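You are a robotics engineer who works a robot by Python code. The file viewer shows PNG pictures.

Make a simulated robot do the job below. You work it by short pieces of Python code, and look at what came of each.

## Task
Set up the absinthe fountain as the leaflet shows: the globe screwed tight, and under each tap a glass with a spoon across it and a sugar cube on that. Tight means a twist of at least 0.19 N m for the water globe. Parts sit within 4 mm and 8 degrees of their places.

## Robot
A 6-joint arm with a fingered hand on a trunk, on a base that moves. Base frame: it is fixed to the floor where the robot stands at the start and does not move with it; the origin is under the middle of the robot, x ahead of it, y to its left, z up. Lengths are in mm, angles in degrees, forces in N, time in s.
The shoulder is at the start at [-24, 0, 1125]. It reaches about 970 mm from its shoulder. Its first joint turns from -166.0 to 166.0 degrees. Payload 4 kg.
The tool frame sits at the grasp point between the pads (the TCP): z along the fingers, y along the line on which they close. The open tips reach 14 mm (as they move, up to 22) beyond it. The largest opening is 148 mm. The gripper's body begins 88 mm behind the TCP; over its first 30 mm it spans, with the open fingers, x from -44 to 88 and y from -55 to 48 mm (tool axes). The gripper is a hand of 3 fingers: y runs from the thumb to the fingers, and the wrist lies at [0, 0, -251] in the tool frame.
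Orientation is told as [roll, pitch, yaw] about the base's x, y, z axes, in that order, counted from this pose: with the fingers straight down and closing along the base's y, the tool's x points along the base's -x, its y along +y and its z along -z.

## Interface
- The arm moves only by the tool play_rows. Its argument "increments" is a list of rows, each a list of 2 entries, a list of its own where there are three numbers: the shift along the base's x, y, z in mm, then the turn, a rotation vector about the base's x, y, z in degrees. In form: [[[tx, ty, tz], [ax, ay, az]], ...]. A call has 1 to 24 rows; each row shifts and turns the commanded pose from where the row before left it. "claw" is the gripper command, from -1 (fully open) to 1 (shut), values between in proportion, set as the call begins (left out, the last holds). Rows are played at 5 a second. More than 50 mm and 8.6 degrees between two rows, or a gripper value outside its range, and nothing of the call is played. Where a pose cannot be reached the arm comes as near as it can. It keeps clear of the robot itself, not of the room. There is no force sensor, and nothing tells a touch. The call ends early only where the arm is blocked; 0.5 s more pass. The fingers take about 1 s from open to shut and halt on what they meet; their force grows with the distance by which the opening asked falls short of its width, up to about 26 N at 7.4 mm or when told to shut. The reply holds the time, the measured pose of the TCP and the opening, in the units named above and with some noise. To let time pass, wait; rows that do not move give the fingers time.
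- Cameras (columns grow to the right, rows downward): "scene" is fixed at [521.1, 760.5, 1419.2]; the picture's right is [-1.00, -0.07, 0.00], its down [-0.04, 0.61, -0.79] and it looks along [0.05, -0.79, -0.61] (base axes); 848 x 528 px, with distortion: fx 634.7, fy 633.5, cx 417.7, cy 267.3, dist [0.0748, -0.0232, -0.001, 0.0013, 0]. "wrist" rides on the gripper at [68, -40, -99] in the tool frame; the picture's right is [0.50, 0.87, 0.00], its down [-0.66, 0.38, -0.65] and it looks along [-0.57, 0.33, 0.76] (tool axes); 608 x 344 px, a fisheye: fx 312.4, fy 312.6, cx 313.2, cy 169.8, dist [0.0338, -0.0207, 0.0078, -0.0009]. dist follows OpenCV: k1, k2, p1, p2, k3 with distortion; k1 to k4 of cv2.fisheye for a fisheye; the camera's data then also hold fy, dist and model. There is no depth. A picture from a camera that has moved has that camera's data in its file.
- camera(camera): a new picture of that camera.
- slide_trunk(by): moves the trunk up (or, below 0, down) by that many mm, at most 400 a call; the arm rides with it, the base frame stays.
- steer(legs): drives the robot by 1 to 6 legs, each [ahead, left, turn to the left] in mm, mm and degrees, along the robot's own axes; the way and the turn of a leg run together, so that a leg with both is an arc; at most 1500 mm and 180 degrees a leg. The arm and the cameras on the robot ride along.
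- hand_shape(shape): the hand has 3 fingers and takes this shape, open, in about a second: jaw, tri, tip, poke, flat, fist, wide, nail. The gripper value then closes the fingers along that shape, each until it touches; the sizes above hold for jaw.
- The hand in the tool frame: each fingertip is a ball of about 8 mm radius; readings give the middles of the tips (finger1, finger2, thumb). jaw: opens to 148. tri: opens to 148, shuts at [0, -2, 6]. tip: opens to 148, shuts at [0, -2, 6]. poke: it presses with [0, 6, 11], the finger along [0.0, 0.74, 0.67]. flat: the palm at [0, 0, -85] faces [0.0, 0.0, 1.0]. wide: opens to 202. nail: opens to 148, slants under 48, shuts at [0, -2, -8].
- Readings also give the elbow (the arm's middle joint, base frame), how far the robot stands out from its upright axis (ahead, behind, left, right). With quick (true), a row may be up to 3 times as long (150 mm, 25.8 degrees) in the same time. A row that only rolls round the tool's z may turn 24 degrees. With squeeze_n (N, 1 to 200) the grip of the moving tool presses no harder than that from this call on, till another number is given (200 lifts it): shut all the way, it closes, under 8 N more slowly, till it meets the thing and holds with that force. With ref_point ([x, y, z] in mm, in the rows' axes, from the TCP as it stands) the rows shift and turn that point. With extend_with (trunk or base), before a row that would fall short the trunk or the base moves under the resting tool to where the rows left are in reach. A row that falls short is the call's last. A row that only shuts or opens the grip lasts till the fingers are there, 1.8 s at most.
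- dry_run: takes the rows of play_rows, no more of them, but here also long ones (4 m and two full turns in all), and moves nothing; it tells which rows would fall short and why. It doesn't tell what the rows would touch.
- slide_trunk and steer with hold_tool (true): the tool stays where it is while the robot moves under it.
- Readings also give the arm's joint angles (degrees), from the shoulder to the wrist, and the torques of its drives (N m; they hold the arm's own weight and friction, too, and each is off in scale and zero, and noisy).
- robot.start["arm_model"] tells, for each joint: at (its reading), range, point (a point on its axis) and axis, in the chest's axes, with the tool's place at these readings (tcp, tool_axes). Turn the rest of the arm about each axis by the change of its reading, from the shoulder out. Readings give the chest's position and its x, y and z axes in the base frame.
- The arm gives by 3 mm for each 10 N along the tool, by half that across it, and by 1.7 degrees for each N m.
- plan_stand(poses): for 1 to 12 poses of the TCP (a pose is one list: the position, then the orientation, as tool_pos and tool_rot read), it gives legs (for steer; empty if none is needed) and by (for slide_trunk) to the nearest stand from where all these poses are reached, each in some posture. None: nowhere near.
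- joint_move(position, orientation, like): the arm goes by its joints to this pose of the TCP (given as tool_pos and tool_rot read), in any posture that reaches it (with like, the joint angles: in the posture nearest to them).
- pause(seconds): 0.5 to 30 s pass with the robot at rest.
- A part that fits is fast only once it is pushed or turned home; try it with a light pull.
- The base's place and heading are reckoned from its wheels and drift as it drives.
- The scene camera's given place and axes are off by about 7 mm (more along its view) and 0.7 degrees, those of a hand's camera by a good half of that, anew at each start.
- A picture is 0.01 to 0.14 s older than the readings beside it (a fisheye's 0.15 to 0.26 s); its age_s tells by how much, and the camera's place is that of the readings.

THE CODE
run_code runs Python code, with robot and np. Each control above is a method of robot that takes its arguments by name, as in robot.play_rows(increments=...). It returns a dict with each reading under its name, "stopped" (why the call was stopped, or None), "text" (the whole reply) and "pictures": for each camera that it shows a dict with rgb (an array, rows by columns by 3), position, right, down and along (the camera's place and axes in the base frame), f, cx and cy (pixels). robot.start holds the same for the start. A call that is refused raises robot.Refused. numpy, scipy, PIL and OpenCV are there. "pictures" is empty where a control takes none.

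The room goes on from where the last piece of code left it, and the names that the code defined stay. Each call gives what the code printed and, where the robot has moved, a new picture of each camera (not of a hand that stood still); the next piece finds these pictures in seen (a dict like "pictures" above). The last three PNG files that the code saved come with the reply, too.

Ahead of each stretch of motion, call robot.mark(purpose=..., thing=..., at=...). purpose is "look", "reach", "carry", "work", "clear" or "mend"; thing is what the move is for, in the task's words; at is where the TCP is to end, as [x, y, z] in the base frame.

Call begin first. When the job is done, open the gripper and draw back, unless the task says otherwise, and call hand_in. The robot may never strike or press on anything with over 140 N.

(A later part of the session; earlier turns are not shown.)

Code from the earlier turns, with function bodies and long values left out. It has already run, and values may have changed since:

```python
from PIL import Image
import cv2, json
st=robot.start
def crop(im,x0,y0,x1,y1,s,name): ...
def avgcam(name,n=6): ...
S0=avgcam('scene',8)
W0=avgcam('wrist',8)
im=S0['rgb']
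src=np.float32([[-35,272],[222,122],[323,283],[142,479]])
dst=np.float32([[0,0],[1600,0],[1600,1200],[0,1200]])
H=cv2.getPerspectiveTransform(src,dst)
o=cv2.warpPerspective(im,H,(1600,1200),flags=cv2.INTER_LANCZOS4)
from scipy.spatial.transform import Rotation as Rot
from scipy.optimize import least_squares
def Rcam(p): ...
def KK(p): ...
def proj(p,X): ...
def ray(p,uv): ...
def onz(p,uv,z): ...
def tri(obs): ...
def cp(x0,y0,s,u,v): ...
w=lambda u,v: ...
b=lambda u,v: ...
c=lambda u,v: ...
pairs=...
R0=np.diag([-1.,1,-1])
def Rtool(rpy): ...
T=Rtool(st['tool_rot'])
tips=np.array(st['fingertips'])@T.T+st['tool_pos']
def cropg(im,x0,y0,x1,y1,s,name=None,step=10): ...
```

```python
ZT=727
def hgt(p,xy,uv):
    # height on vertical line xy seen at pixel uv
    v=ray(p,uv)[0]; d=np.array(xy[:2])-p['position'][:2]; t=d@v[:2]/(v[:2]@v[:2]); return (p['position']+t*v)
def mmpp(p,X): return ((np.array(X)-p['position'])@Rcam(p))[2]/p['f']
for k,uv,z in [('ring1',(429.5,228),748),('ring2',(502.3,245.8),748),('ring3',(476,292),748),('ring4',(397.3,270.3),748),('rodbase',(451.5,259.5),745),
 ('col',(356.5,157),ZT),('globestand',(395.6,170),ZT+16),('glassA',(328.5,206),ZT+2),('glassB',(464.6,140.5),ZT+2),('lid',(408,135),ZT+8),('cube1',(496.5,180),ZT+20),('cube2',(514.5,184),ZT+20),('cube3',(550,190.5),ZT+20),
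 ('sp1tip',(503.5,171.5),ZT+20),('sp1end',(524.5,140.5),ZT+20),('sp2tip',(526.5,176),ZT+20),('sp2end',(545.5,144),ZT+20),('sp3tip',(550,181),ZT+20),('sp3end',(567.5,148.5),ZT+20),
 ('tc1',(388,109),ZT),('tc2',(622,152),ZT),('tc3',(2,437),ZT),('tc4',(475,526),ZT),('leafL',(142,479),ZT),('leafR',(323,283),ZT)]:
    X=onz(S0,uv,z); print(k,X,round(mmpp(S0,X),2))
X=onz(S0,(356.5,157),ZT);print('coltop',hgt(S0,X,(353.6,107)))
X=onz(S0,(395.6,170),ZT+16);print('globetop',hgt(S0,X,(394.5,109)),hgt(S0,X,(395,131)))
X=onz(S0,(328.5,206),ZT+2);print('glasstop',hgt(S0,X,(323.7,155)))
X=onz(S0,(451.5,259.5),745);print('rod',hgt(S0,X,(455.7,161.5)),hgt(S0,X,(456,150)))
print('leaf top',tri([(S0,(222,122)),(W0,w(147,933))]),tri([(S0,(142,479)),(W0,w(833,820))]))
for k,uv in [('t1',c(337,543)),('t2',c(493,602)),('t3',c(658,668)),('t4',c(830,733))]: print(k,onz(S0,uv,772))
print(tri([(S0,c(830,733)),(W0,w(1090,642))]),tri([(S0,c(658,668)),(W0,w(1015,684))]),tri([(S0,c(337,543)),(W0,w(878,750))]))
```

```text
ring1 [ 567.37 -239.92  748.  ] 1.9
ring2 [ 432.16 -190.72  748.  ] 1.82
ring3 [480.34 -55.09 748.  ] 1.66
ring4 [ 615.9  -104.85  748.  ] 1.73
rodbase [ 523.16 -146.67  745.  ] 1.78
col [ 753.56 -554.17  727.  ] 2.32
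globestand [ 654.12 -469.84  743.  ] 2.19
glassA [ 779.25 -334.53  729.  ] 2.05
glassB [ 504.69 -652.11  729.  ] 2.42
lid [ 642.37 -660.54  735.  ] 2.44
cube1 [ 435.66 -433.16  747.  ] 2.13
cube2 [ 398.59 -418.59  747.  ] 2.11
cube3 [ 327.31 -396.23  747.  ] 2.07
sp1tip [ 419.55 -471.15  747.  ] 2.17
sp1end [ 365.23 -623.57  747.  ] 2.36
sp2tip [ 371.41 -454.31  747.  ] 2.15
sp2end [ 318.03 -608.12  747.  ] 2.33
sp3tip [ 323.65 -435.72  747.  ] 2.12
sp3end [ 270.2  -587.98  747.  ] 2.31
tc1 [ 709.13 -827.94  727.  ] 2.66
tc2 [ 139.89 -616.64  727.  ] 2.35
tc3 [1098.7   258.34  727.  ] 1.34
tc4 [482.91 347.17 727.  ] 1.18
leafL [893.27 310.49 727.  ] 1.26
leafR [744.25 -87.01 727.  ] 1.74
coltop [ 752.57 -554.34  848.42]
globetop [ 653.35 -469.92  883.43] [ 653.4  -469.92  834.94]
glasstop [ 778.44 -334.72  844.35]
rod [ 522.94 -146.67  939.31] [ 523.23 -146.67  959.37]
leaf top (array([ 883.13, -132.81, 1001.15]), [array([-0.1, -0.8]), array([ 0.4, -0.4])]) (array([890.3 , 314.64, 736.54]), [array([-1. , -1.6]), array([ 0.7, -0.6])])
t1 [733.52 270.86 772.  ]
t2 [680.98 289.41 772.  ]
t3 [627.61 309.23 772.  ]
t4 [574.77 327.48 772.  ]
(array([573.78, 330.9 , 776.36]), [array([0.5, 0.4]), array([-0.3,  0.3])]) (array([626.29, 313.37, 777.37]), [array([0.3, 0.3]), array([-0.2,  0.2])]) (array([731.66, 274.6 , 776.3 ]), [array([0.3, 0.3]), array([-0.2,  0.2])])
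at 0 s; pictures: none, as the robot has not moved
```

```python
cropg(S0['rgb'],540,130,848,528,3,'a.png',20)
def ony(p,uv,y):
    v=ray(p,uv)[0]; return p['position']+v*(y-p['position'][1])/v[1]
for uv in [(675,450),(645,430),(750,280),(785,345),(805,380),(805,420),(635,515)]:
    print(uv,[ony(S0,uv,y) for y in (-100,0,100)])
for P in [[[817,-199,780,0,0,0]],[[753,-554,835,0,0,0]],[[654,-470,835,0,0,0]],[[523,-147,1060,0,0,0]],[[817,-199,780,0,-40,0]],[[753,-554,835,0,0,0],[817,-199,780,0,0,0],[523,-147,1100,0,0,0],[642,-660,760,0,0,0]]]:
    try:
        r=robot.plan_stand(poses=P); print(P,r['text'] if r else r)
    except Exception as e: print(e)
r=robot.dry_run(increments=[[[485,-292,-250],[0,0,0]]]); print(r)
```

```text
(675, 450) [array([  50.08, -100.  ,  313.63]), array([104.82,   0.  , 442.11]), array([159.55, 100.  , 570.59])]
(645, 430) [array([ 121.1 , -100.  ,  370.21]), array([167.59,   0.  , 492.11]), array([214.07, 100.  , 614.02])]
(750, 280) [array([  37.52, -100.  ,  762.08]), array([ 93.72,   0.  , 838.44]), array([149.92, 100.  , 914.81])]
(785, 345) [array([ -62.14, -100.  ,  622.23]), array([  5.64,   0.  , 714.84]), array([ 73.42, 100.  , 807.46])]
(805, 380) [array([-123.42, -100.  ,  538.64]), array([-48.52,   0.  , 640.97]), array([ 26.38, 100.  , 743.3 ])]
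(805, 420) [array([-160.32, -100.  ,  430.68]), array([-81.14,   0.  , 545.56]), array([ -1.95, 100.  , 660.44])]
(635, 515) [array([  83.03, -100.  ,   72.11]), array([133.94,   0.  , 228.66]), array([184.85, 100.  , 385.21])]
[[817, -199, 780, 0, 0, 0]] legs: [[300.0, 0.0, 0.0], [0.0, 0.0, -15.0]]
by: 0.0
[[753, -554, 835, 0, 0, 0]] legs: [[375.0, -900.0, 0.0]]
by: 0.0
[[654, -470, 835, 0, 0, 0]] legs: [[225.0, -150.0, 0.0]]
by: 0.0
[[523, -147, 1060, 0, 0, 0]] legs: [[75.0, 0.0, 0.0]]
by: 0.0
[[817, -199, 780, 0, -40, 0]] legs: [[150.0, -75.0, 0.0]]
by: 0.0
[[753, -554, 835, 0, 0, 0], [817, -199, 780, 0, 0, 0], [523, -147, 1100, 0, 0, 0], [642, -660, 760, 0, 0, 0]] legs: [[225.0, -225.0, 0.0]]
by: -200.0
{'stopped': None, 'text': 'would fall short: row 1 (row 1: the arm is stretched; short by 164.0 mm and 0.0 degrees; no clear posture reaches the last pose from here; it does with the base 300.0 mm ahead and 0.0 to the left; with extend_with the robot looks for a place from which the rows are in reach)\nfingertips at the last pose, as now bent (base frame): [[747.0, -157.0, 777.0], [889.0, -157.0, 777.0], [818.0, -280.0, 777.0]]', 'would fall short': 'row 1 (row 1: the arm is stretched; short by 164.0 mm and 0.0 degrees; no clear posture reaches the last pose from here; it does with the base 300.0 mm ahead and 0.0 to the left; with extend_with the robot looks for a place from which the rows are in reach)', 'fingertips at the last pose, as now bent (base frame)': [[747.0, -157.0, 777.0], [889.0, -157.0, 777.0], [818.0, -280.0, 777.0]], 'pictures': {}}
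at 0 s; pictures: scene, wrist, a.png
```

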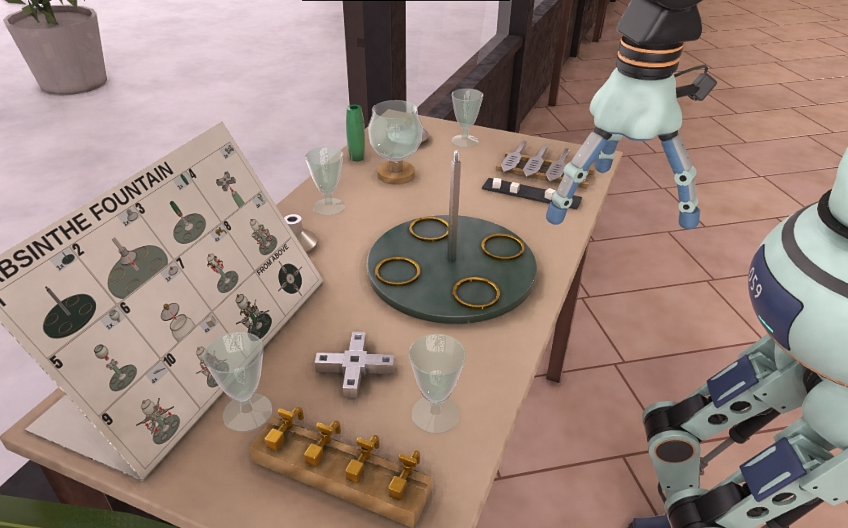

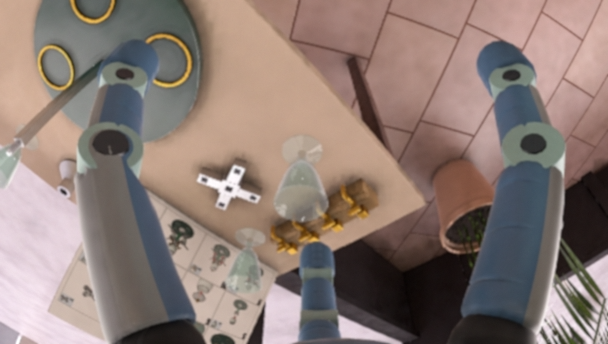

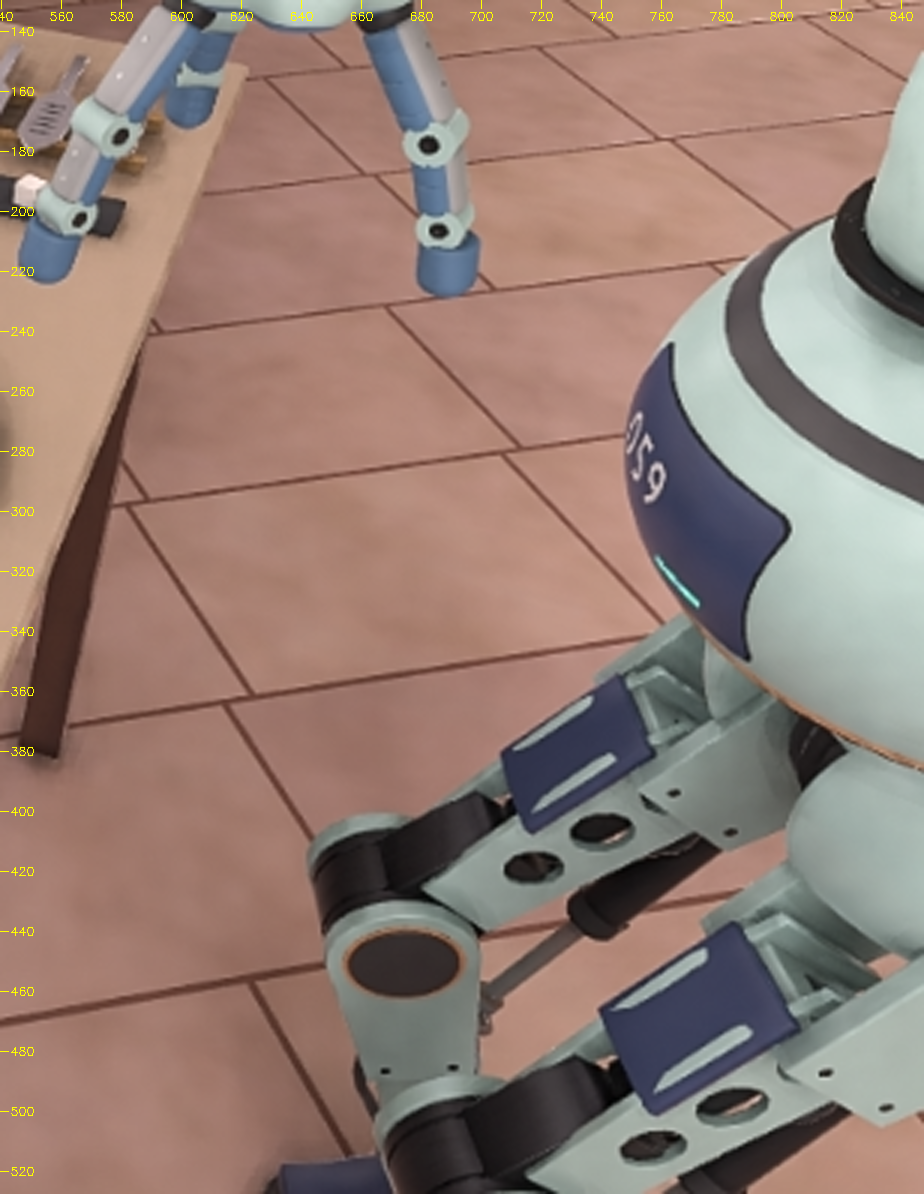

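```python
AM=st['arm_model']; JI=[0,1,3,4,5,6]
q0=np.array(AM['at']); PT=np.array(AM['point']); AX=np.array(AM['axis']); RNG=np.array(AM['range'])
TA=np.array(AM['tool_axes']).T
def Rv(v): return Rot.from_rotvec(np.radians(v)).as_matrix()
def Rz(a): return Rv([0,0,a])
def rv(R): return np.degrees(Rot.from_matrix(R).as_rotvec())
def fk(q,chest):
    cp_,cR=chest; R=cR.copy(); t=np.array(cp_,float); pts=[];axs=[]
    for i in range(7):
        pts.append(R@PT[i]+t); axs.append(R@AX[i])
        if i==2: continue
        Ri=Rv(AX[i]/np.linalg.norm(AX[i])*(q[i]-q0[i]))
        t=t+R@(PT[i]-Ri@PT[i]); R=R@Ri
    return R@np.array(AM['tcp'])+t, R@TA, np.array(pts), np.array(axs)
def ik(p,R,chest,q,n=40):
    q=np.array(q,float)
    for it in range(n):
        P,Q,pts,axs=fk(q,chest)
        e=np.r_[p-P,np.radians(rv(R@Q.T))*300]
        if np.linalg.norm(e)<0.3: break
        J=np.array([np.r_[np.cross(axs[i],P-pts[i]),axs[i]*300] for i in JI]).T
        dq=np.degrees(np.linalg.solve(J.T@J+25*np.eye(6),J.T@e))
        dq*=min(1,25/np.abs(dq).max())
        q[JI]+=dq; q=np.clip(q,RNG[:,0],RNG[:,1])
    return q,np.linalg.norm(e)
def chest_of(r): return (np.array(r['chest position']),np.array(r['chest axes']).T)
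CH0=chest_of(st)
print(fk(q0,CH0)[:3])
TH=-19.6; U=np.array([np.cos(np.radians(TH)),np.sin(np.radians(TH)),0]); V=np.array([-U[1],U[0],0]); Z=np.array([0,0,1.])
def chest_at(u,v,h): return (u*U+v*V+Rz(h)@CH0[0],Rz(h)@CH0[1])
def dirv(a): return np.array([np.cos(np.radians(a)),np.sin(np.radians(a)),0])
def ori(yaw,T=0,phi=0): return Rv(np.cross(Z,dirv(phi))*T)@Rz(yaw)@R0
F=np.array([523.,-147,0]); RA=[25,115,205,295]
def best(p,R,ch):
    out=[]
    for s5,s6 in((0,45),(90,60),(-90,60),(0,-45)):
        d=np.array(p)-ch[0]; az=np.degrees(np.arctan2(d@ch[1][:,1],d@ch[1][:,0]))
        for s7 in (-100,100):
            q,e=ik(np.array(p,float),R,ch,[-az,20,0,90,s5,s6,s7],60); out.append((e,q))
            if e<0.5: return q,e
    e,q=min(out,key=lambda x:x[0]); return q,e
poses={'bell':([817,-199,772],ori(-20)),'col':([753,-554,830],ori(-60,12,140)),'globe':([654,-470,835],ori(-60)),'lid':([642,-660,765],ori(-60,10,130)),'cross':([659,111,745],ori(-60)),
'over':([523,-147,1150],ori(-60)),'tapfar':([733,265,780],ori(-60)),'glassD':([794,203,825],ori(-60)),'glassC':([536,189,825],ori(-60))}
for a in RA:
    poses['g%d'%a]=(F+dirv(a)*102+Z*845,ori(a+90,40,a)); poses['t%d'%a]=(F+dirv(a)*80+Z*970,ori(a+90,50,a))
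for uv in [(190,-50),(170,0)]:
    ch=chest_at(*uv,TH); print(uv)
    for k,(p,R) in poses.items():
        q,e=best(p,R,ch); print('  ',k,q.round(0),round(e,1))
```

```text
(array([ 333.56,   93.8 , 1033.31]), array([[-1.,  0.,  0.],
       [ 0.,  1.,  0.],
       [-0.,  0., -1.]]), array([[ -45.71,    0.2 ,  959.61],
       [ -23.56,    0.2 , 1125.63],
       [  -7.43,    0.6 , 1236.77],
       [  66.41,   11.7 , 1490.84],
       [ 169.05,   42.  , 1443.55],
       [ 333.49,   93.8 , 1283.92],
       [ 333.54,   93.8 , 1214.  ]]))
(190, -50)
   bell [-11.  69.   0.  47.  -2.  57. -77.] 0.0
   col [ 16.  71.   0.  34.   2.  56. -66.] 0.0
   globe [ 16.  53.   0.  70.   3.  50. -67.] 0.3
   lid [ 28.  78.   0.  30.   4.  55. -79.] 0.1
   cross [-41.  56.   0.  87.  -9.  32.  -1.] 0.0
   over [-14.  -5.   0. 110.  -2.  67. -34.] 0.1
   tapfar [-51.  74.   0.  39.  -7.  62.   4.] 0.3
   glassD [-45.  81.   0.  17.  -5.  77.  -4.] 0.1
   glassC [-56.  41.   0. 106. -13.  29.  17.] 0.0
   g25 [-25.  57.   0.  71. -15.  84. 169.] 0.0
   t25 [-26.  49.   0.  70. -17. 103. 167.] 0.0
   g115 [-54.  37.   0. 135. 101. -47.  -3.] 0.0
   t115 [-57.  21.   0. 137. -68.  61. 162.] 0.0
   g205 [ 26.  34.   0. 147. -58. -50. -19.] 92.4
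   t205 [ 30.   7.   0. 147. -80. -52.  10.] 126.6
   g295 [  10.   50.    0.   87.   24.   72. -160.] 0.0
   t295 [  11.   41.    0.   87.   27.   90. -157.] 0.0
(170, 0)
   bell [ -7.  72.   0.  40.  -1.  61. -82.] 0.2
   col [ 20.  74.   0.  27.   3.  60. -70.] 23.8
   globe [ 20.  59.   0.  58.   3.  56. -71.] 0.0
   lid [ 31.  75.   0.  37.   5.  50. -82.] 30.3
   cross [-36.  54.   0.  91.  -9.  29.  -6.] 0.0
   over [ -6.  -4.   0. 108.  -1.  68. -43.] 0.0
   tapfar [-47.  68.   0.  53.  -7.  55.   1.] 0.0
   glassD [-41.  70.   0.  39.  -5.  66.  -7.] 0.0
   glassC [-50.  38.   0. 112. -14.  25.  13.] 0.2
   g25 [-21.  57.   0.  71. -17.  83. 165.] 0.0
   t25 [-21.  49.   0.  71. -20. 101. 163.] 0.0
   g115 [-45.  36.   0. 140.  90. -45.   1.] 0.1
   t115 [-49.  18.   0. 142. -77.  58. 163.] 0.0
   g205 [ 34.  35.   0. 147. -71. -47. -11.] 15.2
   t205 [ 38.  13.   0. 147. -89. -54.  13.] 43.1
   g295 [  14.   54.    0.   78.   21.   78. -161.] 0.0
   t295 [  15.   45.    0.   78.   24.   96. -158.] 0.0
at 0 s; pictures: none, as the robot has not moved
```

```python
VIEWS={}
def snap(name=None,n=4,cams=('wrist','scene')):
    out={}; P=[];Q=[];rr=None
    for cam in cams:
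        acc=0;cpos=[];cR=[]
        for i in range(n):
            rr=robot.camera(camera=cam); p=rr['pictures'][cam]
            acc=acc+p['rgb'].astype(np.float32); cpos.append(p['position']); cR.append(Rcam(p))
            if 'tool_pos' in rr: P.append(rr['tool_pos']); Q.append(Rtool(rr['tool_rot']))
        p=dict(p); p['f32']=acc/n; p['rgb']=np.clip(acc/n+.5,0,255).astype(np.uint8)
        p['position']=np.mean(cpos,0); M=Rot.from_matrix(cR).mean().as_matrix(); p['right'],p['down'],p['along']=M.T
        p['allpos']=np.array(cpos); out[cam]=p
    out['r']={k:v for k,v in rr.items() if k!='pictures'}
    if P: out['P']=np.mean(P,0); out['R']=Rot.from_matrix(Q).mean().as_matrix(); out['allP']=np.array(P)
    if name: VIEWS[name]=out
    return out
v=snap('start',6); print(v['r'].keys(),v['wrist']['allpos'],v.get('allP'))
robot.mark(purpose='reach',thing='bell foot',at=[506,-134,1033])
r=robot.steer(legs=[[179,-82,-19.6]]); print(r['text'])
v=snap('A0',6); print(v['wrist']['allpos'],v.get('allP'))
crop(v['wrist']['rgb'],0,0,608,344,3,'a.png')
```

```text
dict_keys(['stopped', 'text', 'taken']) [[ 263.5   52.9 1132. ]
 [ 263.5   52.9 1132. ]
 [ 263.5   52.9 1132. ]
 [ 263.5   52.9 1132. ]
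 [ 263.5   52.9 1132. ]
 [ 263.5   52.9 1132. ]] None
clock: 2.1
tool_pos: [507.7, -133.3, 1033.1]
tool_rot: [0.0, 0.1, -19.7]
width: 147.9
shape: jaw
fingertips: [[70.6, 41.8, 5.9], [-71.3, 40.3, 6.6], [0.4, -81.6, 6.3]]
joint angles: [-15.7, 0.7, 0.0, 124.8, -2.8, 47.2, -72.5]
joint torques: [-0.56, -11.03, -0.21, -7.42, -0.02, 0.11, -0.07]
elbow: [228.2, -121.1, 1490.8]
trunk travel left (down, up): [-275.0, 42.0]
robot x, y, heading: [163.2, -106.9, -19.6]
stands out: [415.0, 278.0, 357.0, 260.0]
chest position: [111.2, -90.0, 1129.2]
chest axes: [[0.9333, -0.3339, -0.1319], [0.3368, 0.9416, -0.0001], [0.1243, -0.0443, 0.9913]]
[[ 428.9 -147.8 1131.9]
 [ 428.9 -147.8 1131.9]
 [ 428.9 -147.8 1131.9]
 [ 428.9 -147.8 1131.9]
 [ 428.9 -147.8 1131.9]
 [ 428.9 -147.8 1131.9]] None
at 2 s; pictures: scene, wrist, a.png
```

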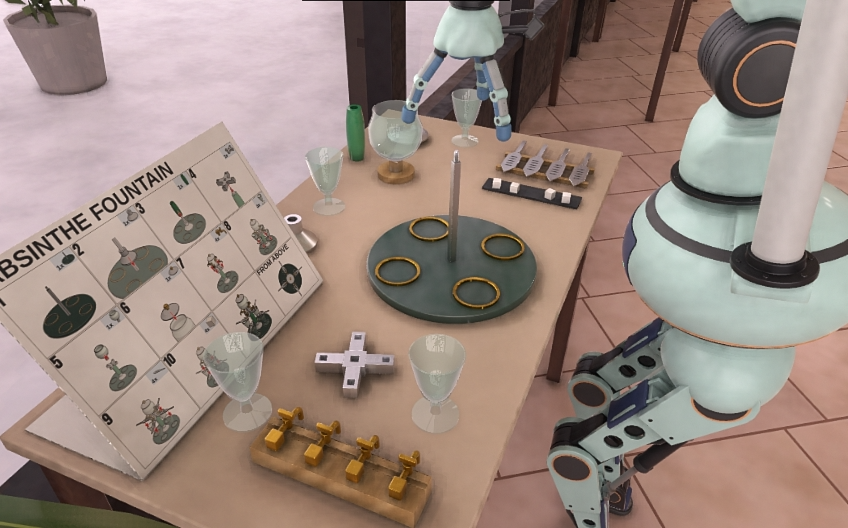

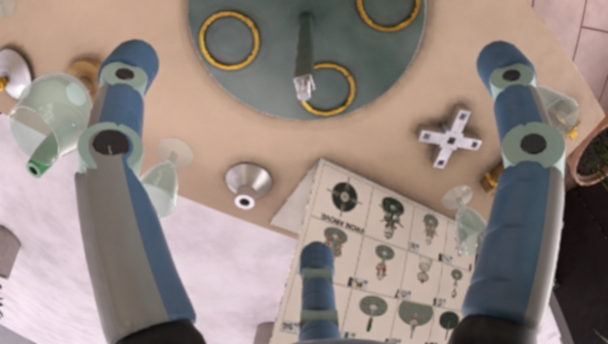

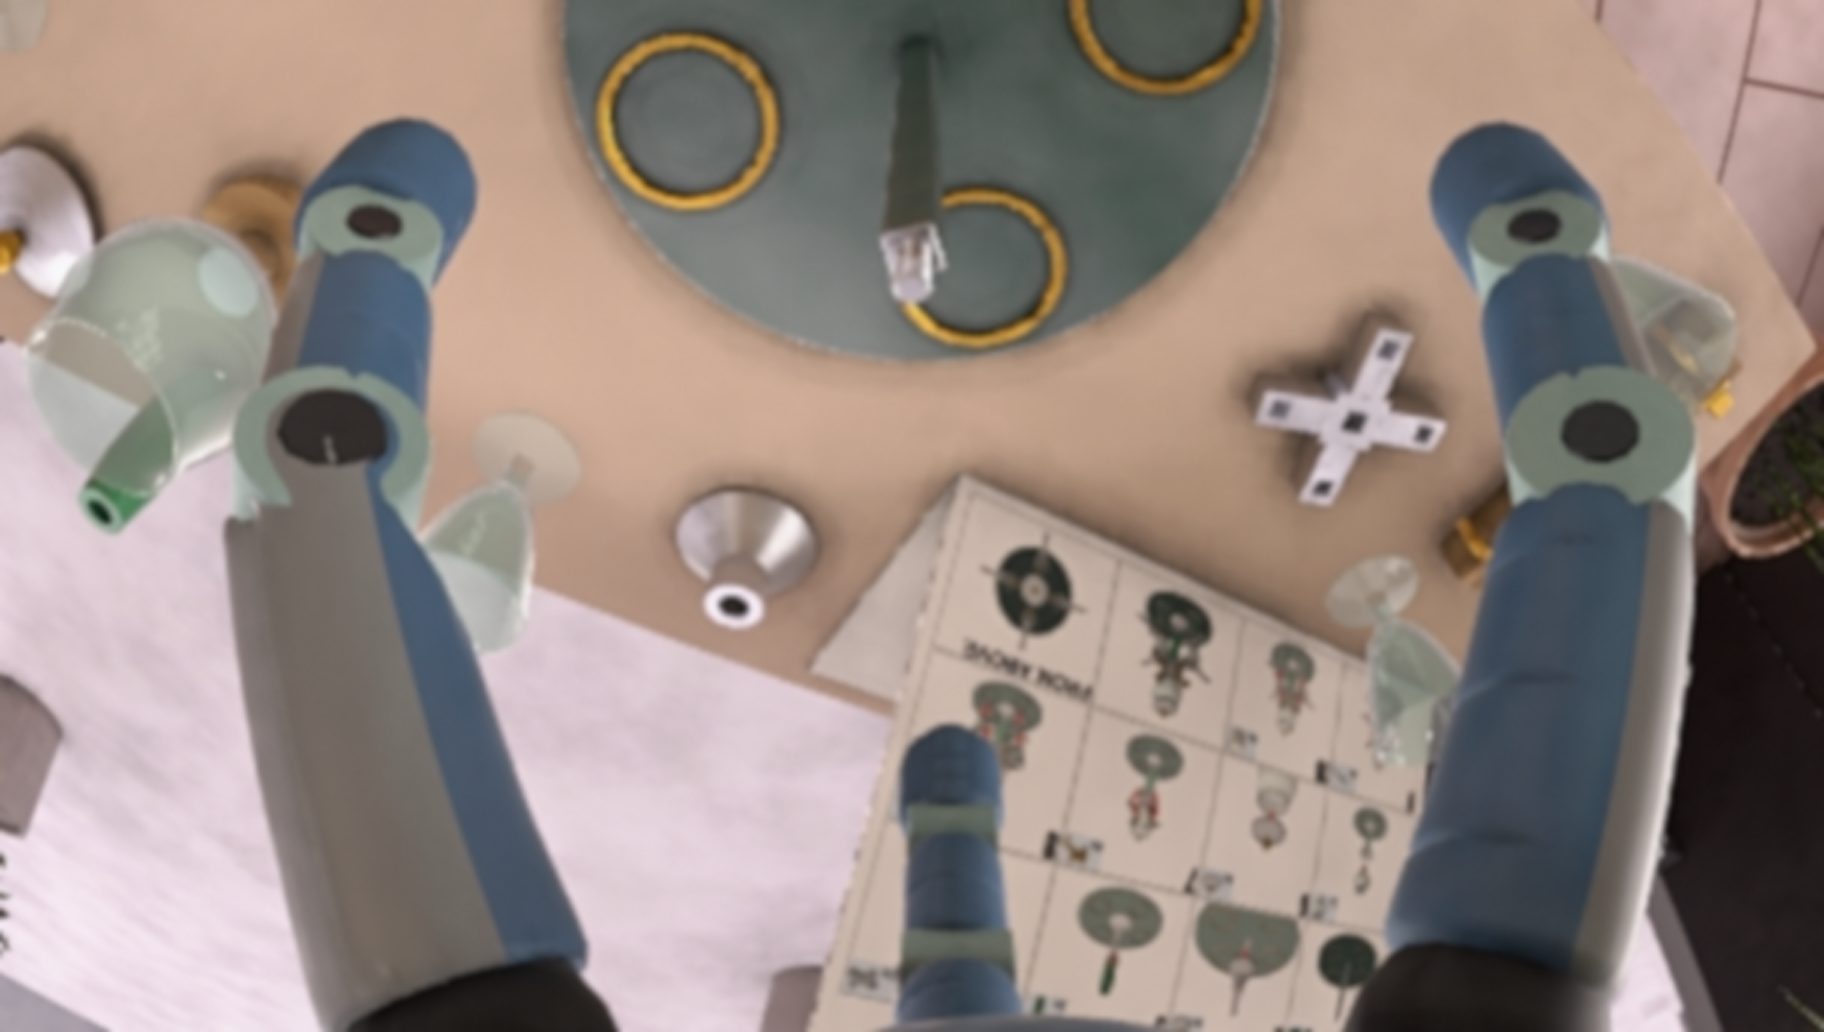

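```python
from scipy.ndimage import map_coordinates, gaussian_filter
print(v['r'])
LAST=r
VIEWS['start']['stand']='S'; VIEWS['A0']['stand']='A'; STAND='A'
VIEWS['start']['P']=np.array(st['tool_pos']);VIEWS['start']['R']=Rtool(st['tool_rot'])
VIEWS['A0']['P']=np.array(r['tool_pos']);VIEWS['A0']['R']=Rtool(r['tool_rot'])
for k in VIEWS:
    vv=VIEWS[k]; print(vv['R'].T@(vv['wrist']['position']-vv['P']), '\n',vv['R'].T@Rcam(vv['wrist']))
# parameters
PAR=dict(wt=np.zeros(3),wr=np.zeros(3),st=np.zeros(3),sr=np.zeros(3),stand_S=np.zeros(3),stand_A=np.zeros(3))
def standT(s,par=None):
    par=par or PAR; d=par['stand_'+s]; R=Rz(d[2]); return R, F+np.array([d[0],d[1],0])-R@F   # odometry -> world
def cam(vn,c,par=None):
    par=par or PAR; vv=VIEWS[vn]; p=dict(vv[c]); R=Rcam(p)
    if c=='scene':
        pos=p['position']+R@par['st']; R=R@Rv(par['sr'])
    else:
        pos=p['position']+R@par['wt']; R=R@Rv(par['wr'])
        e=par.get('e_'+vn)
        if e is not None:
            pos=vv['P']+Rv(e[3:])@(pos-vv['P'])+e[:3]; R=Rv(e[3:])@R
        Rs,ts=standT(vv['stand'],par); pos=Rs@pos+ts; R=Rs@R
    p['position']=pos; p['right'],p['down'],p['along']=R.T
    return p
def chan(p,kind):
    f=p['f32']
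    if kind=='gold': return f[...,0]-f[...,2]
    if kind=='gray': return f.mean(2)
    if kind=='green': return f[...,1]-f[...,0]
    if kind=='red': return f[...,0]
    if kind=='blue': return f[...,2]-f[...,0]
def samp(img,uv): return map_coordinates(img,[uv[...,1],uv[...,0]],order=3,mode='nearest')
def blob(p,uv,rad,kind='gray',sign=-1,frac=0.5):
    img=chan(p,kind)*sign; uv=np.array(uv,float)
    for it in range(4):
        g=np.mgrid[-rad:rad+.01:.25,-rad:rad+.01:.25].reshape(2,-1).T; g=g[np.hypot(*g.T)<=rad]
        val=samp(img,uv+g); th=val.max()*frac+np.percentile(val,15)*(1-frac)
        wgt=np.clip((val-th)/(0.2*(val.max()-th)),0,1); uv=uv+(g*wgt[:,None]).sum(0)/wgt.sum()
    return uv
def circ(c,r,t): t=np.radians(t); return np.array(c)+np.c_[r*np.cos(t),r*np.sin(t),0*t]
def findedge(p,X,X2,kind,mode,win=4,thr=10):
    # X: points, X2: neighbours along the curve; mode ridge / edge
    uv=proj(p,X); tg=proj(p,X2)-uv; tg/=np.linalg.norm(tg,axis=1)[:,None]; n=np.c_[tg[:,1],-tg[:,0]]
    img=chan(p,kind); s=np.arange(-win,win+.01,.1); h,w_=img.shape
    G=uv[:,None]+n[:,None]*s[None,:,None]
    val=sum(samp(img,G+tg[:,None]*k) for k in(-.7,0,.7))/3
    ok=(uv[:,0]>win)&(uv[:,0]<w_-win-1)&(uv[:,1]>win)&(uv[:,1]<h-win-1); off=np.zeros(len(uv))
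    for i in range(len(uv)):
        y=val[i]
        if mode=='ridge':
            j=y.argmax(); lo=max(y[:j+1].min(),y[j:].min()); 
            if y[j]-lo<thr: ok[i]=False; continue
            wg=np.clip(y-(lo+y[j])/2,0,None); off[i]=(s*wg).sum()/wg.sum()
        else:
            d=np.gradient(gaussian_filter(y,3),s); d=np.abs(d) if mode==0 else d*mode
            j=d.argmax()
            if d[j]<thr or j<3 or j>len(s)-4: ok[i]=False; continue
            off[i]=s[j]
    return uv+n*off[:,None],n,ok
def show(p,curves,box=None,s=4,name='a.png',pts=None):
    h,w_=p['rgb'].shape[:2]
    if box is None:
        a=np.vstack([proj(p,c_) for c_ in curves]); box=[a[:,0].min()-15,a[:,1].min()-15,a[:,0].max()+15,a[:,1].max()+15]
    x0,y0,x1,y1=[int(k) for k in box]; x0=max(x0,0);y0=max(y0,0);x1=min(x1,w_);y1=min(y1,h)
    if s is None: s=max(2,min(14,int(1300/max(x1-x0,y1-y0))))
    cc=cropg(p['rgb'],x0,y0,x1,y1,s,None,10 if s>3 else 20)
    for c_ in curves:
        a=(proj(p,c_)-[x0,y0]+.5)*s-.5
        if len(a)==1: cv2.drawMarker(cc,tuple(int(round(k)) for k in a[0]),(255,0,0),0,9,1)
        else: cv2.polylines(cc,[np.int32(a*16)],False,(255,0,0),1,cv2.LINE_AA,4)
    if pts is not None:
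        for a in (np.array(pts)-[x0,y0]+.5)*s-.5: cv2.circle(cc,(int(a[0]),int(a[1])),2,(0,255,255),-1)
    if name: Image.fromarray(cc).save(name)
    return cc
TT=np.arange(0,361,6.)
PAR.update(base=np.array([523.5,-147,25.,102,748,36.]))  # x,y,yaw,ring radius from the axis, ring z, ring r
def ringc(par,i): bb=par['base']; return np.array([bb[0],bb[1],bb[4]])+dirv(bb[2]+90*i)*bb[3]
p=cam('A0','wrist')
show(p,[circ(ringc(PAR,i),36,TT) for i in range(4)]+[circ([523.5,-147,745],150,TT),[[523.5,-147,959]],[[817,-199,787]],[[659.1,111.1,750]],[[753,-554,848]]],[0,0,608,344],3)
```

```text
{'stopped': None, 'text': 'taken', 'taken': ''}
[ 68.9  -40.57 -99.03] 
 [[ 0.5  -0.66 -0.57]
 [ 0.87  0.38  0.33]
 [-0.   -0.65  0.76]]
[ 69.47 -40.21 -98.68] 
 [[ 0.5  -0.65 -0.57]
 [ 0.87  0.38  0.33]
 [ 0.   -0.66  0.76]]
at 2 s; pictures: a.png
```

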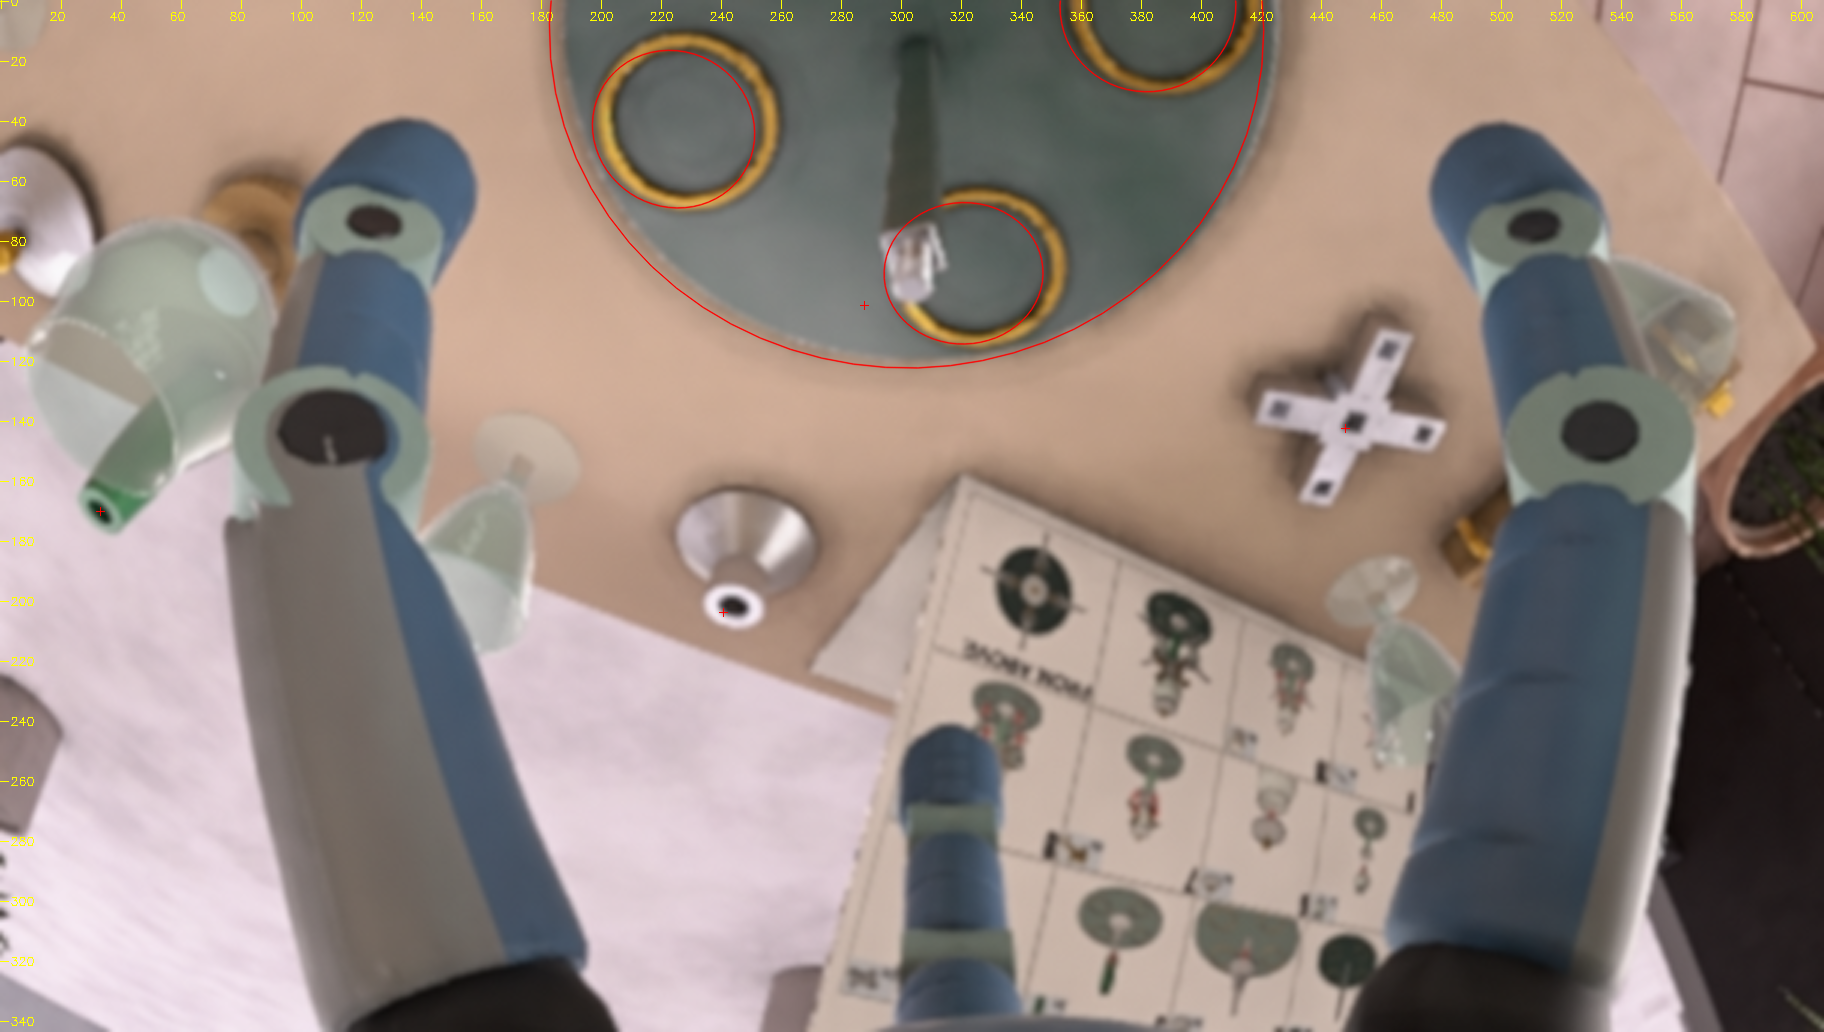

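```python
OBS=[]  # (view,cam,func(par)->Nx3, uv, normals or None, weight, tag)
PRI=dict(wt=3.,wr=0.3,st=5.,sr=0.5,stand_S=np.array([6,6,.6]))
def addpt(vn,c,key,uv,wt=1/0.4):
    if callable(key): fn=key; tag=key.__name__
    else: fn=(lambda par,key=key:par[key][None,:3]); tag=key
    OBS.append((vn,c,fn,np.array(uv,float)[None],None,wt,tag))
def addcurve(vn,c,fn,ts,kind,mode,win=4,thr=10,wt=1.,tag='',mask=None):
    p=cam(vn,c); ts=np.array(ts,float)
    uv,n,ok=findedge(p,fn(PAR,ts),fn(PAR,ts+1e-2),kind,mode,win,thr)
    if mask is not None: ok&=mask(uv)
    if ok.sum()>2: OBS.append((vn,c,(lambda par,t=ts[ok],fn=fn:fn(par,t)),uv[ok],n[ok],wt,tag))
    return uv[ok]
def drop(f): OBS[:]=[o for o in OBS if not f(o)]
PRI0={}
def resid(par,obs):
    cs={}; out=[]
    for vn,c,fn,uv,n,wt,tag in obs:
        if (vn,c) not in cs:
            p=cam(vn,c,par); cs[vn,c]=p
        d=proj(cs[vn,c],fn(par))-uv
        out.append((d.ravel() if n is None else (d*n).sum(1))*wt)
    return out
def solve(keys,obs=None,verbose=True):
    obs=OBS if obs is None else obs
    sz=[len(PAR[k]) for k in keys]; ix=np.cumsum([0]+sz)
    def un(x):
        par=dict(PAR)
        for i,k in enumerate(keys): par[k]=x[ix[i]:ix[i+1]]
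        return par
    def f(x):
        par=un(x); o=[np.sign(a)*np.sqrt(2*1.5**2*(np.sqrt(1+(a/1.5)**2)-1)) for a in resid(par,obs)]
        for k in keys:
            if k in PRI: o.append((par[k]-PRI0.get(k,0))/PRI[k])
        return np.concatenate(o)
    s=least_squares(f,np.concatenate([PAR[k] for k in keys]).astype(float),diff_step=None,method='lm' ,max_nfev=4000)
    PAR.update(un(s.x)); sd=np.sqrt(np.diag(np.linalg.pinv(s.jac.T@s.jac)))
    if verbose:
        for i,k in enumerate(keys): print(k,PAR[k],'+-',sd[ix[i]:ix[i+1]])
        print('rms',[(o[0]+o[1][0],o[6],round(float(np.sqrt(np.mean(a**2))/o[5]),2)) for o,a in zip(obs,resid(PAR,obs)) if np.sqrt(np.mean(a**2))/o[5]>0.45])
PAR['cross']=np.array([659.1,111.1,750,1.5,46.]); PAR['bell']=np.array([817.5,-198.5,787]); PAR['col']=np.array([753.,-554,848]); PAR['stud']=np.array([959.])
def crossh(i):
    def ch(par):
        c_=par['cross']; return (c_[:3]+(0 if i<0 else dirv(c_[3]+90*i)*c_[4]))[None]
    return ch
S=cam('A0','scene'); W1=cam('start','wrist'); W2=cam('A0','wrist')
for vn,c_,L,rad in [('A0','scene',[c(659,235),c(533,231),c(643,327),c(784,238),c(672,148)],5.2),('start','wrist',[w(686,567),w(664,613),w(759,594),w(711,513),w(612,540)],4.2),('A0','wrist',[w(1354,422),w(1322,489),w(1423,433),w(1388,349),w(1279,410)],4.6)]:
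    for i,uv in enumerate(L):
        u2=blob(cam(vn,c_),uv,rad); addpt(vn,c_,crossh(i-1),u2)
addpt('A0','scene','bell',blob(S,(291.8,218.7),5.5)); addpt('start','wrist','bell',blob(W1,w(191,576),4)); addpt('A0','wrist','bell',blob(W2,w(733,607),6))
addpt('A0','scene','col',blob(S,(353.6,107),4.)); addpt('A0','wrist','col',blob(W2,w(101,511),5))
def rc(i):
    def ringcen(par): return ringc(par,i)[None]
    return ringcen
for vn,c_,i,uv in [('A0','scene',3,(429.5,228)),('A0','scene',2,(502.3,245.8)),('A0','scene',1,(476,292)),('A0','scene',0,(397.3,270.3)),('start','wrist',1,w(497,181)),('start','wrist',3,w(168,203)),('A0','wrist',3,w(688,121)),('A0','wrist',0,w(977,267))]: addpt(vn,c_,rc(i),uv,1.)
KEYS=['wt','wr','st','sr','stand_S','base','cross','bell','col']
PRI['base']=np.array([99,99,99,99,99,1.]);PRI0['base']=PAR['base'].copy()
solve(KEYS,verbose=False)
drop(lambda o:o[6]=='ringcen')
def addrings(vn,c_,which=range(4),win=5,mask=None):
    drop(lambda o:o[0]==vn and o[1]==c_ and o[6].startswith('ring')); P=[]
    for i in which: P.append(addcurve(vn,c_,(lambda par,t,i=i:circ(ringc(par,i),par['base'][5],t)),np.arange(0,360,12),'gold','ridge',win,45,1.2,'ring%d'%i,mask))
    return np.vstack(P)
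for it in range(2):
    pp=[addrings('A0','scene',win=4),addrings('start','wrist',[1,2,3]),addrings('A0','wrist',[0,1,3])]
    solve(KEYS,verbose=it==1)
cv_=[circ(ringc(PAR,i),PAR['base'][5],TT) for i in range(4)]
show(cam('A0','wrist'),cv_+[[[*PAR['base'][:2],959]],[[*PAR['base'][:2],939]],[[*PAR['base'][:2],745]]],[190,0,430,130],6,'a.png',pp[2])
show(cam('A0','scene'),cv_+[[[*PAR['base'][:2],959]],[[*PAR['base'][:2],939]],[[*PAR['base'][:2],745]]],[360,140,540,320],6,'b.png',pp[0])
cropg(W2['rgb'],280,60,330,110,20,'c.png')
```

```text
wt [0.12 0.46 0.03] +- [2.85 2.73 2.71]
wr [0.1  0.46 0.25] +- [0.17 0.16 0.17]
st [0.04 0.46 0.72] +- [3.78 3.58 4.66]
sr [-0.03  0.38 -0.03] +- [0.13 0.19 0.18]
stand_S [-1.58  3.5  -0.09] +- [1.89 1.79 0.11]
base [ 516.61 -137.13   24.94  100.42  755.1    35.81] +- [2.89 2.93 0.23 0.61 3.78 0.23]
cross [651.22 116.86 754.2    1.68  45.25] +- [3.02 2.79 3.76 0.34 0.33]
bell [ 806.49 -189.42  788.88] +- [3.71 3.41 3.81]
col [ 739.84 -533.59  856.08] +- [4.21 5.2  3.91]
rms []
at 2 s; pictures: a.png, b.png, c.png
```

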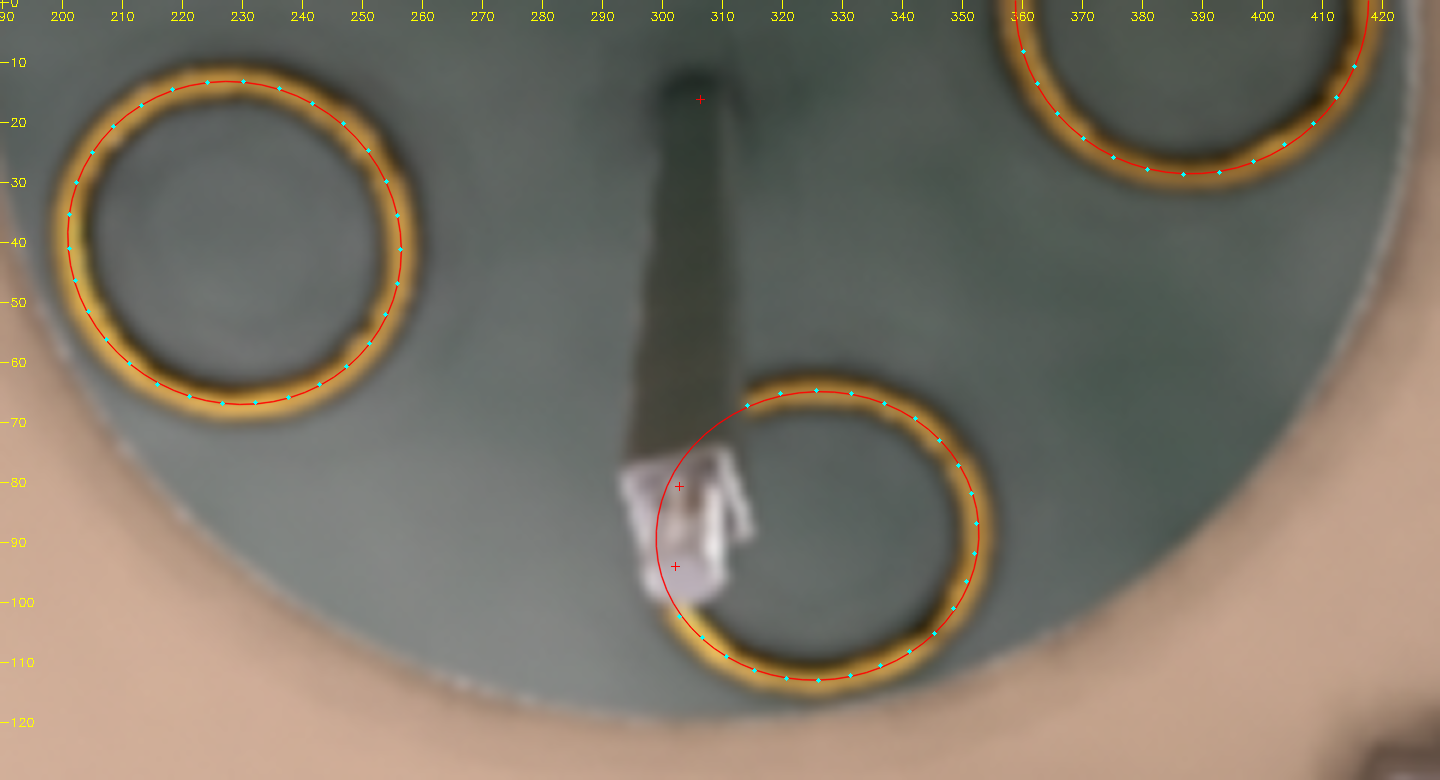

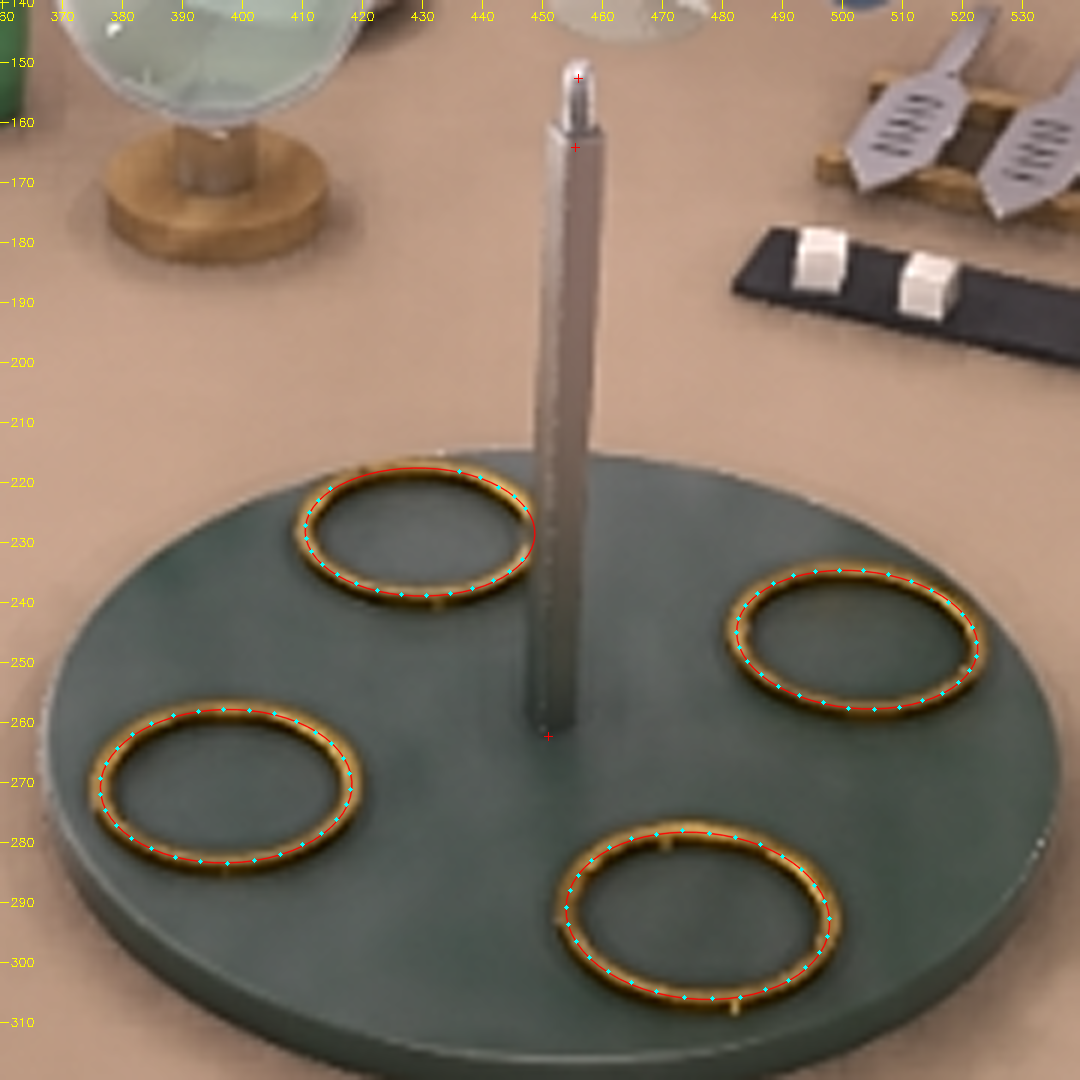

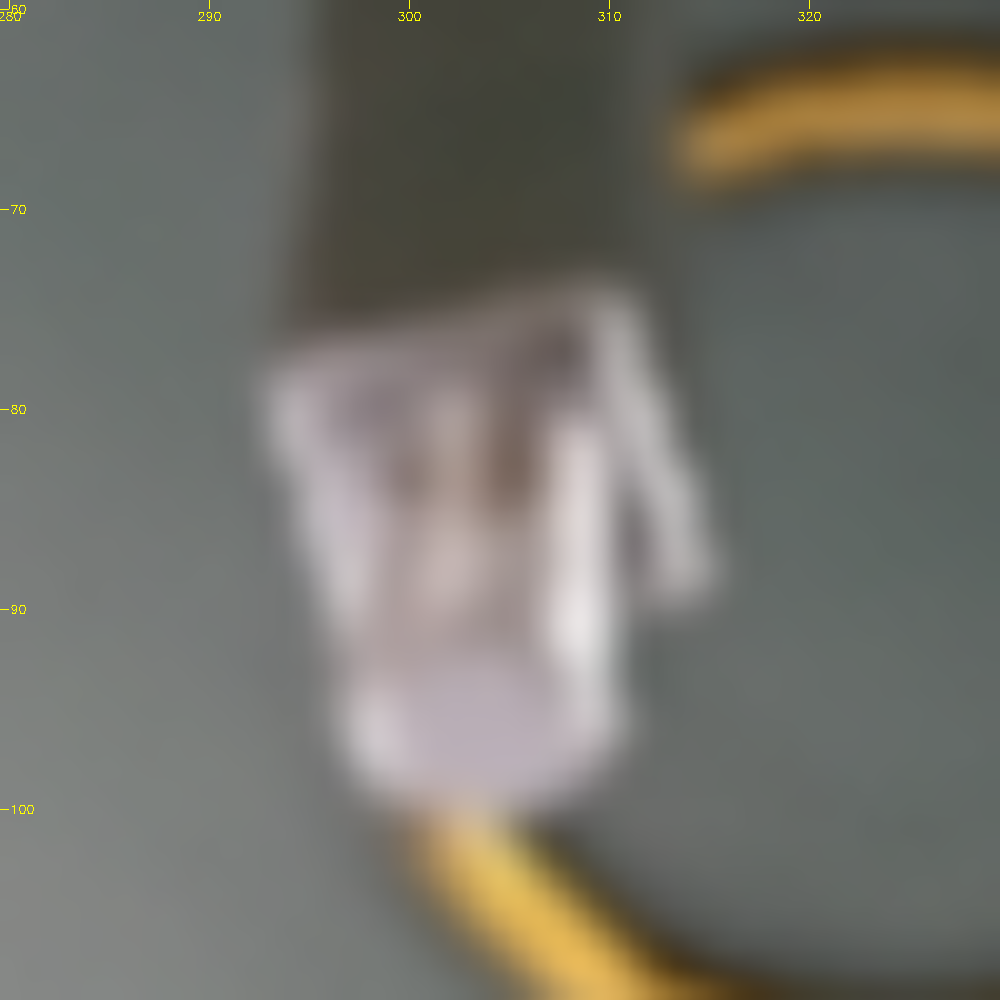

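```python
cropg(VIEWS['start']['scene']['rgb'],535,40,725,235,7,'a.png')
cropg(VIEWS['A0']['scene']['rgb'],390,0,555,150,8,'b.png')
cropg(VIEWS['A0']['scene']['rgb'],470,130,610,220,10,'c.png')
```

```text
at 2 s; pictures: a.png, b.png, c.png
```

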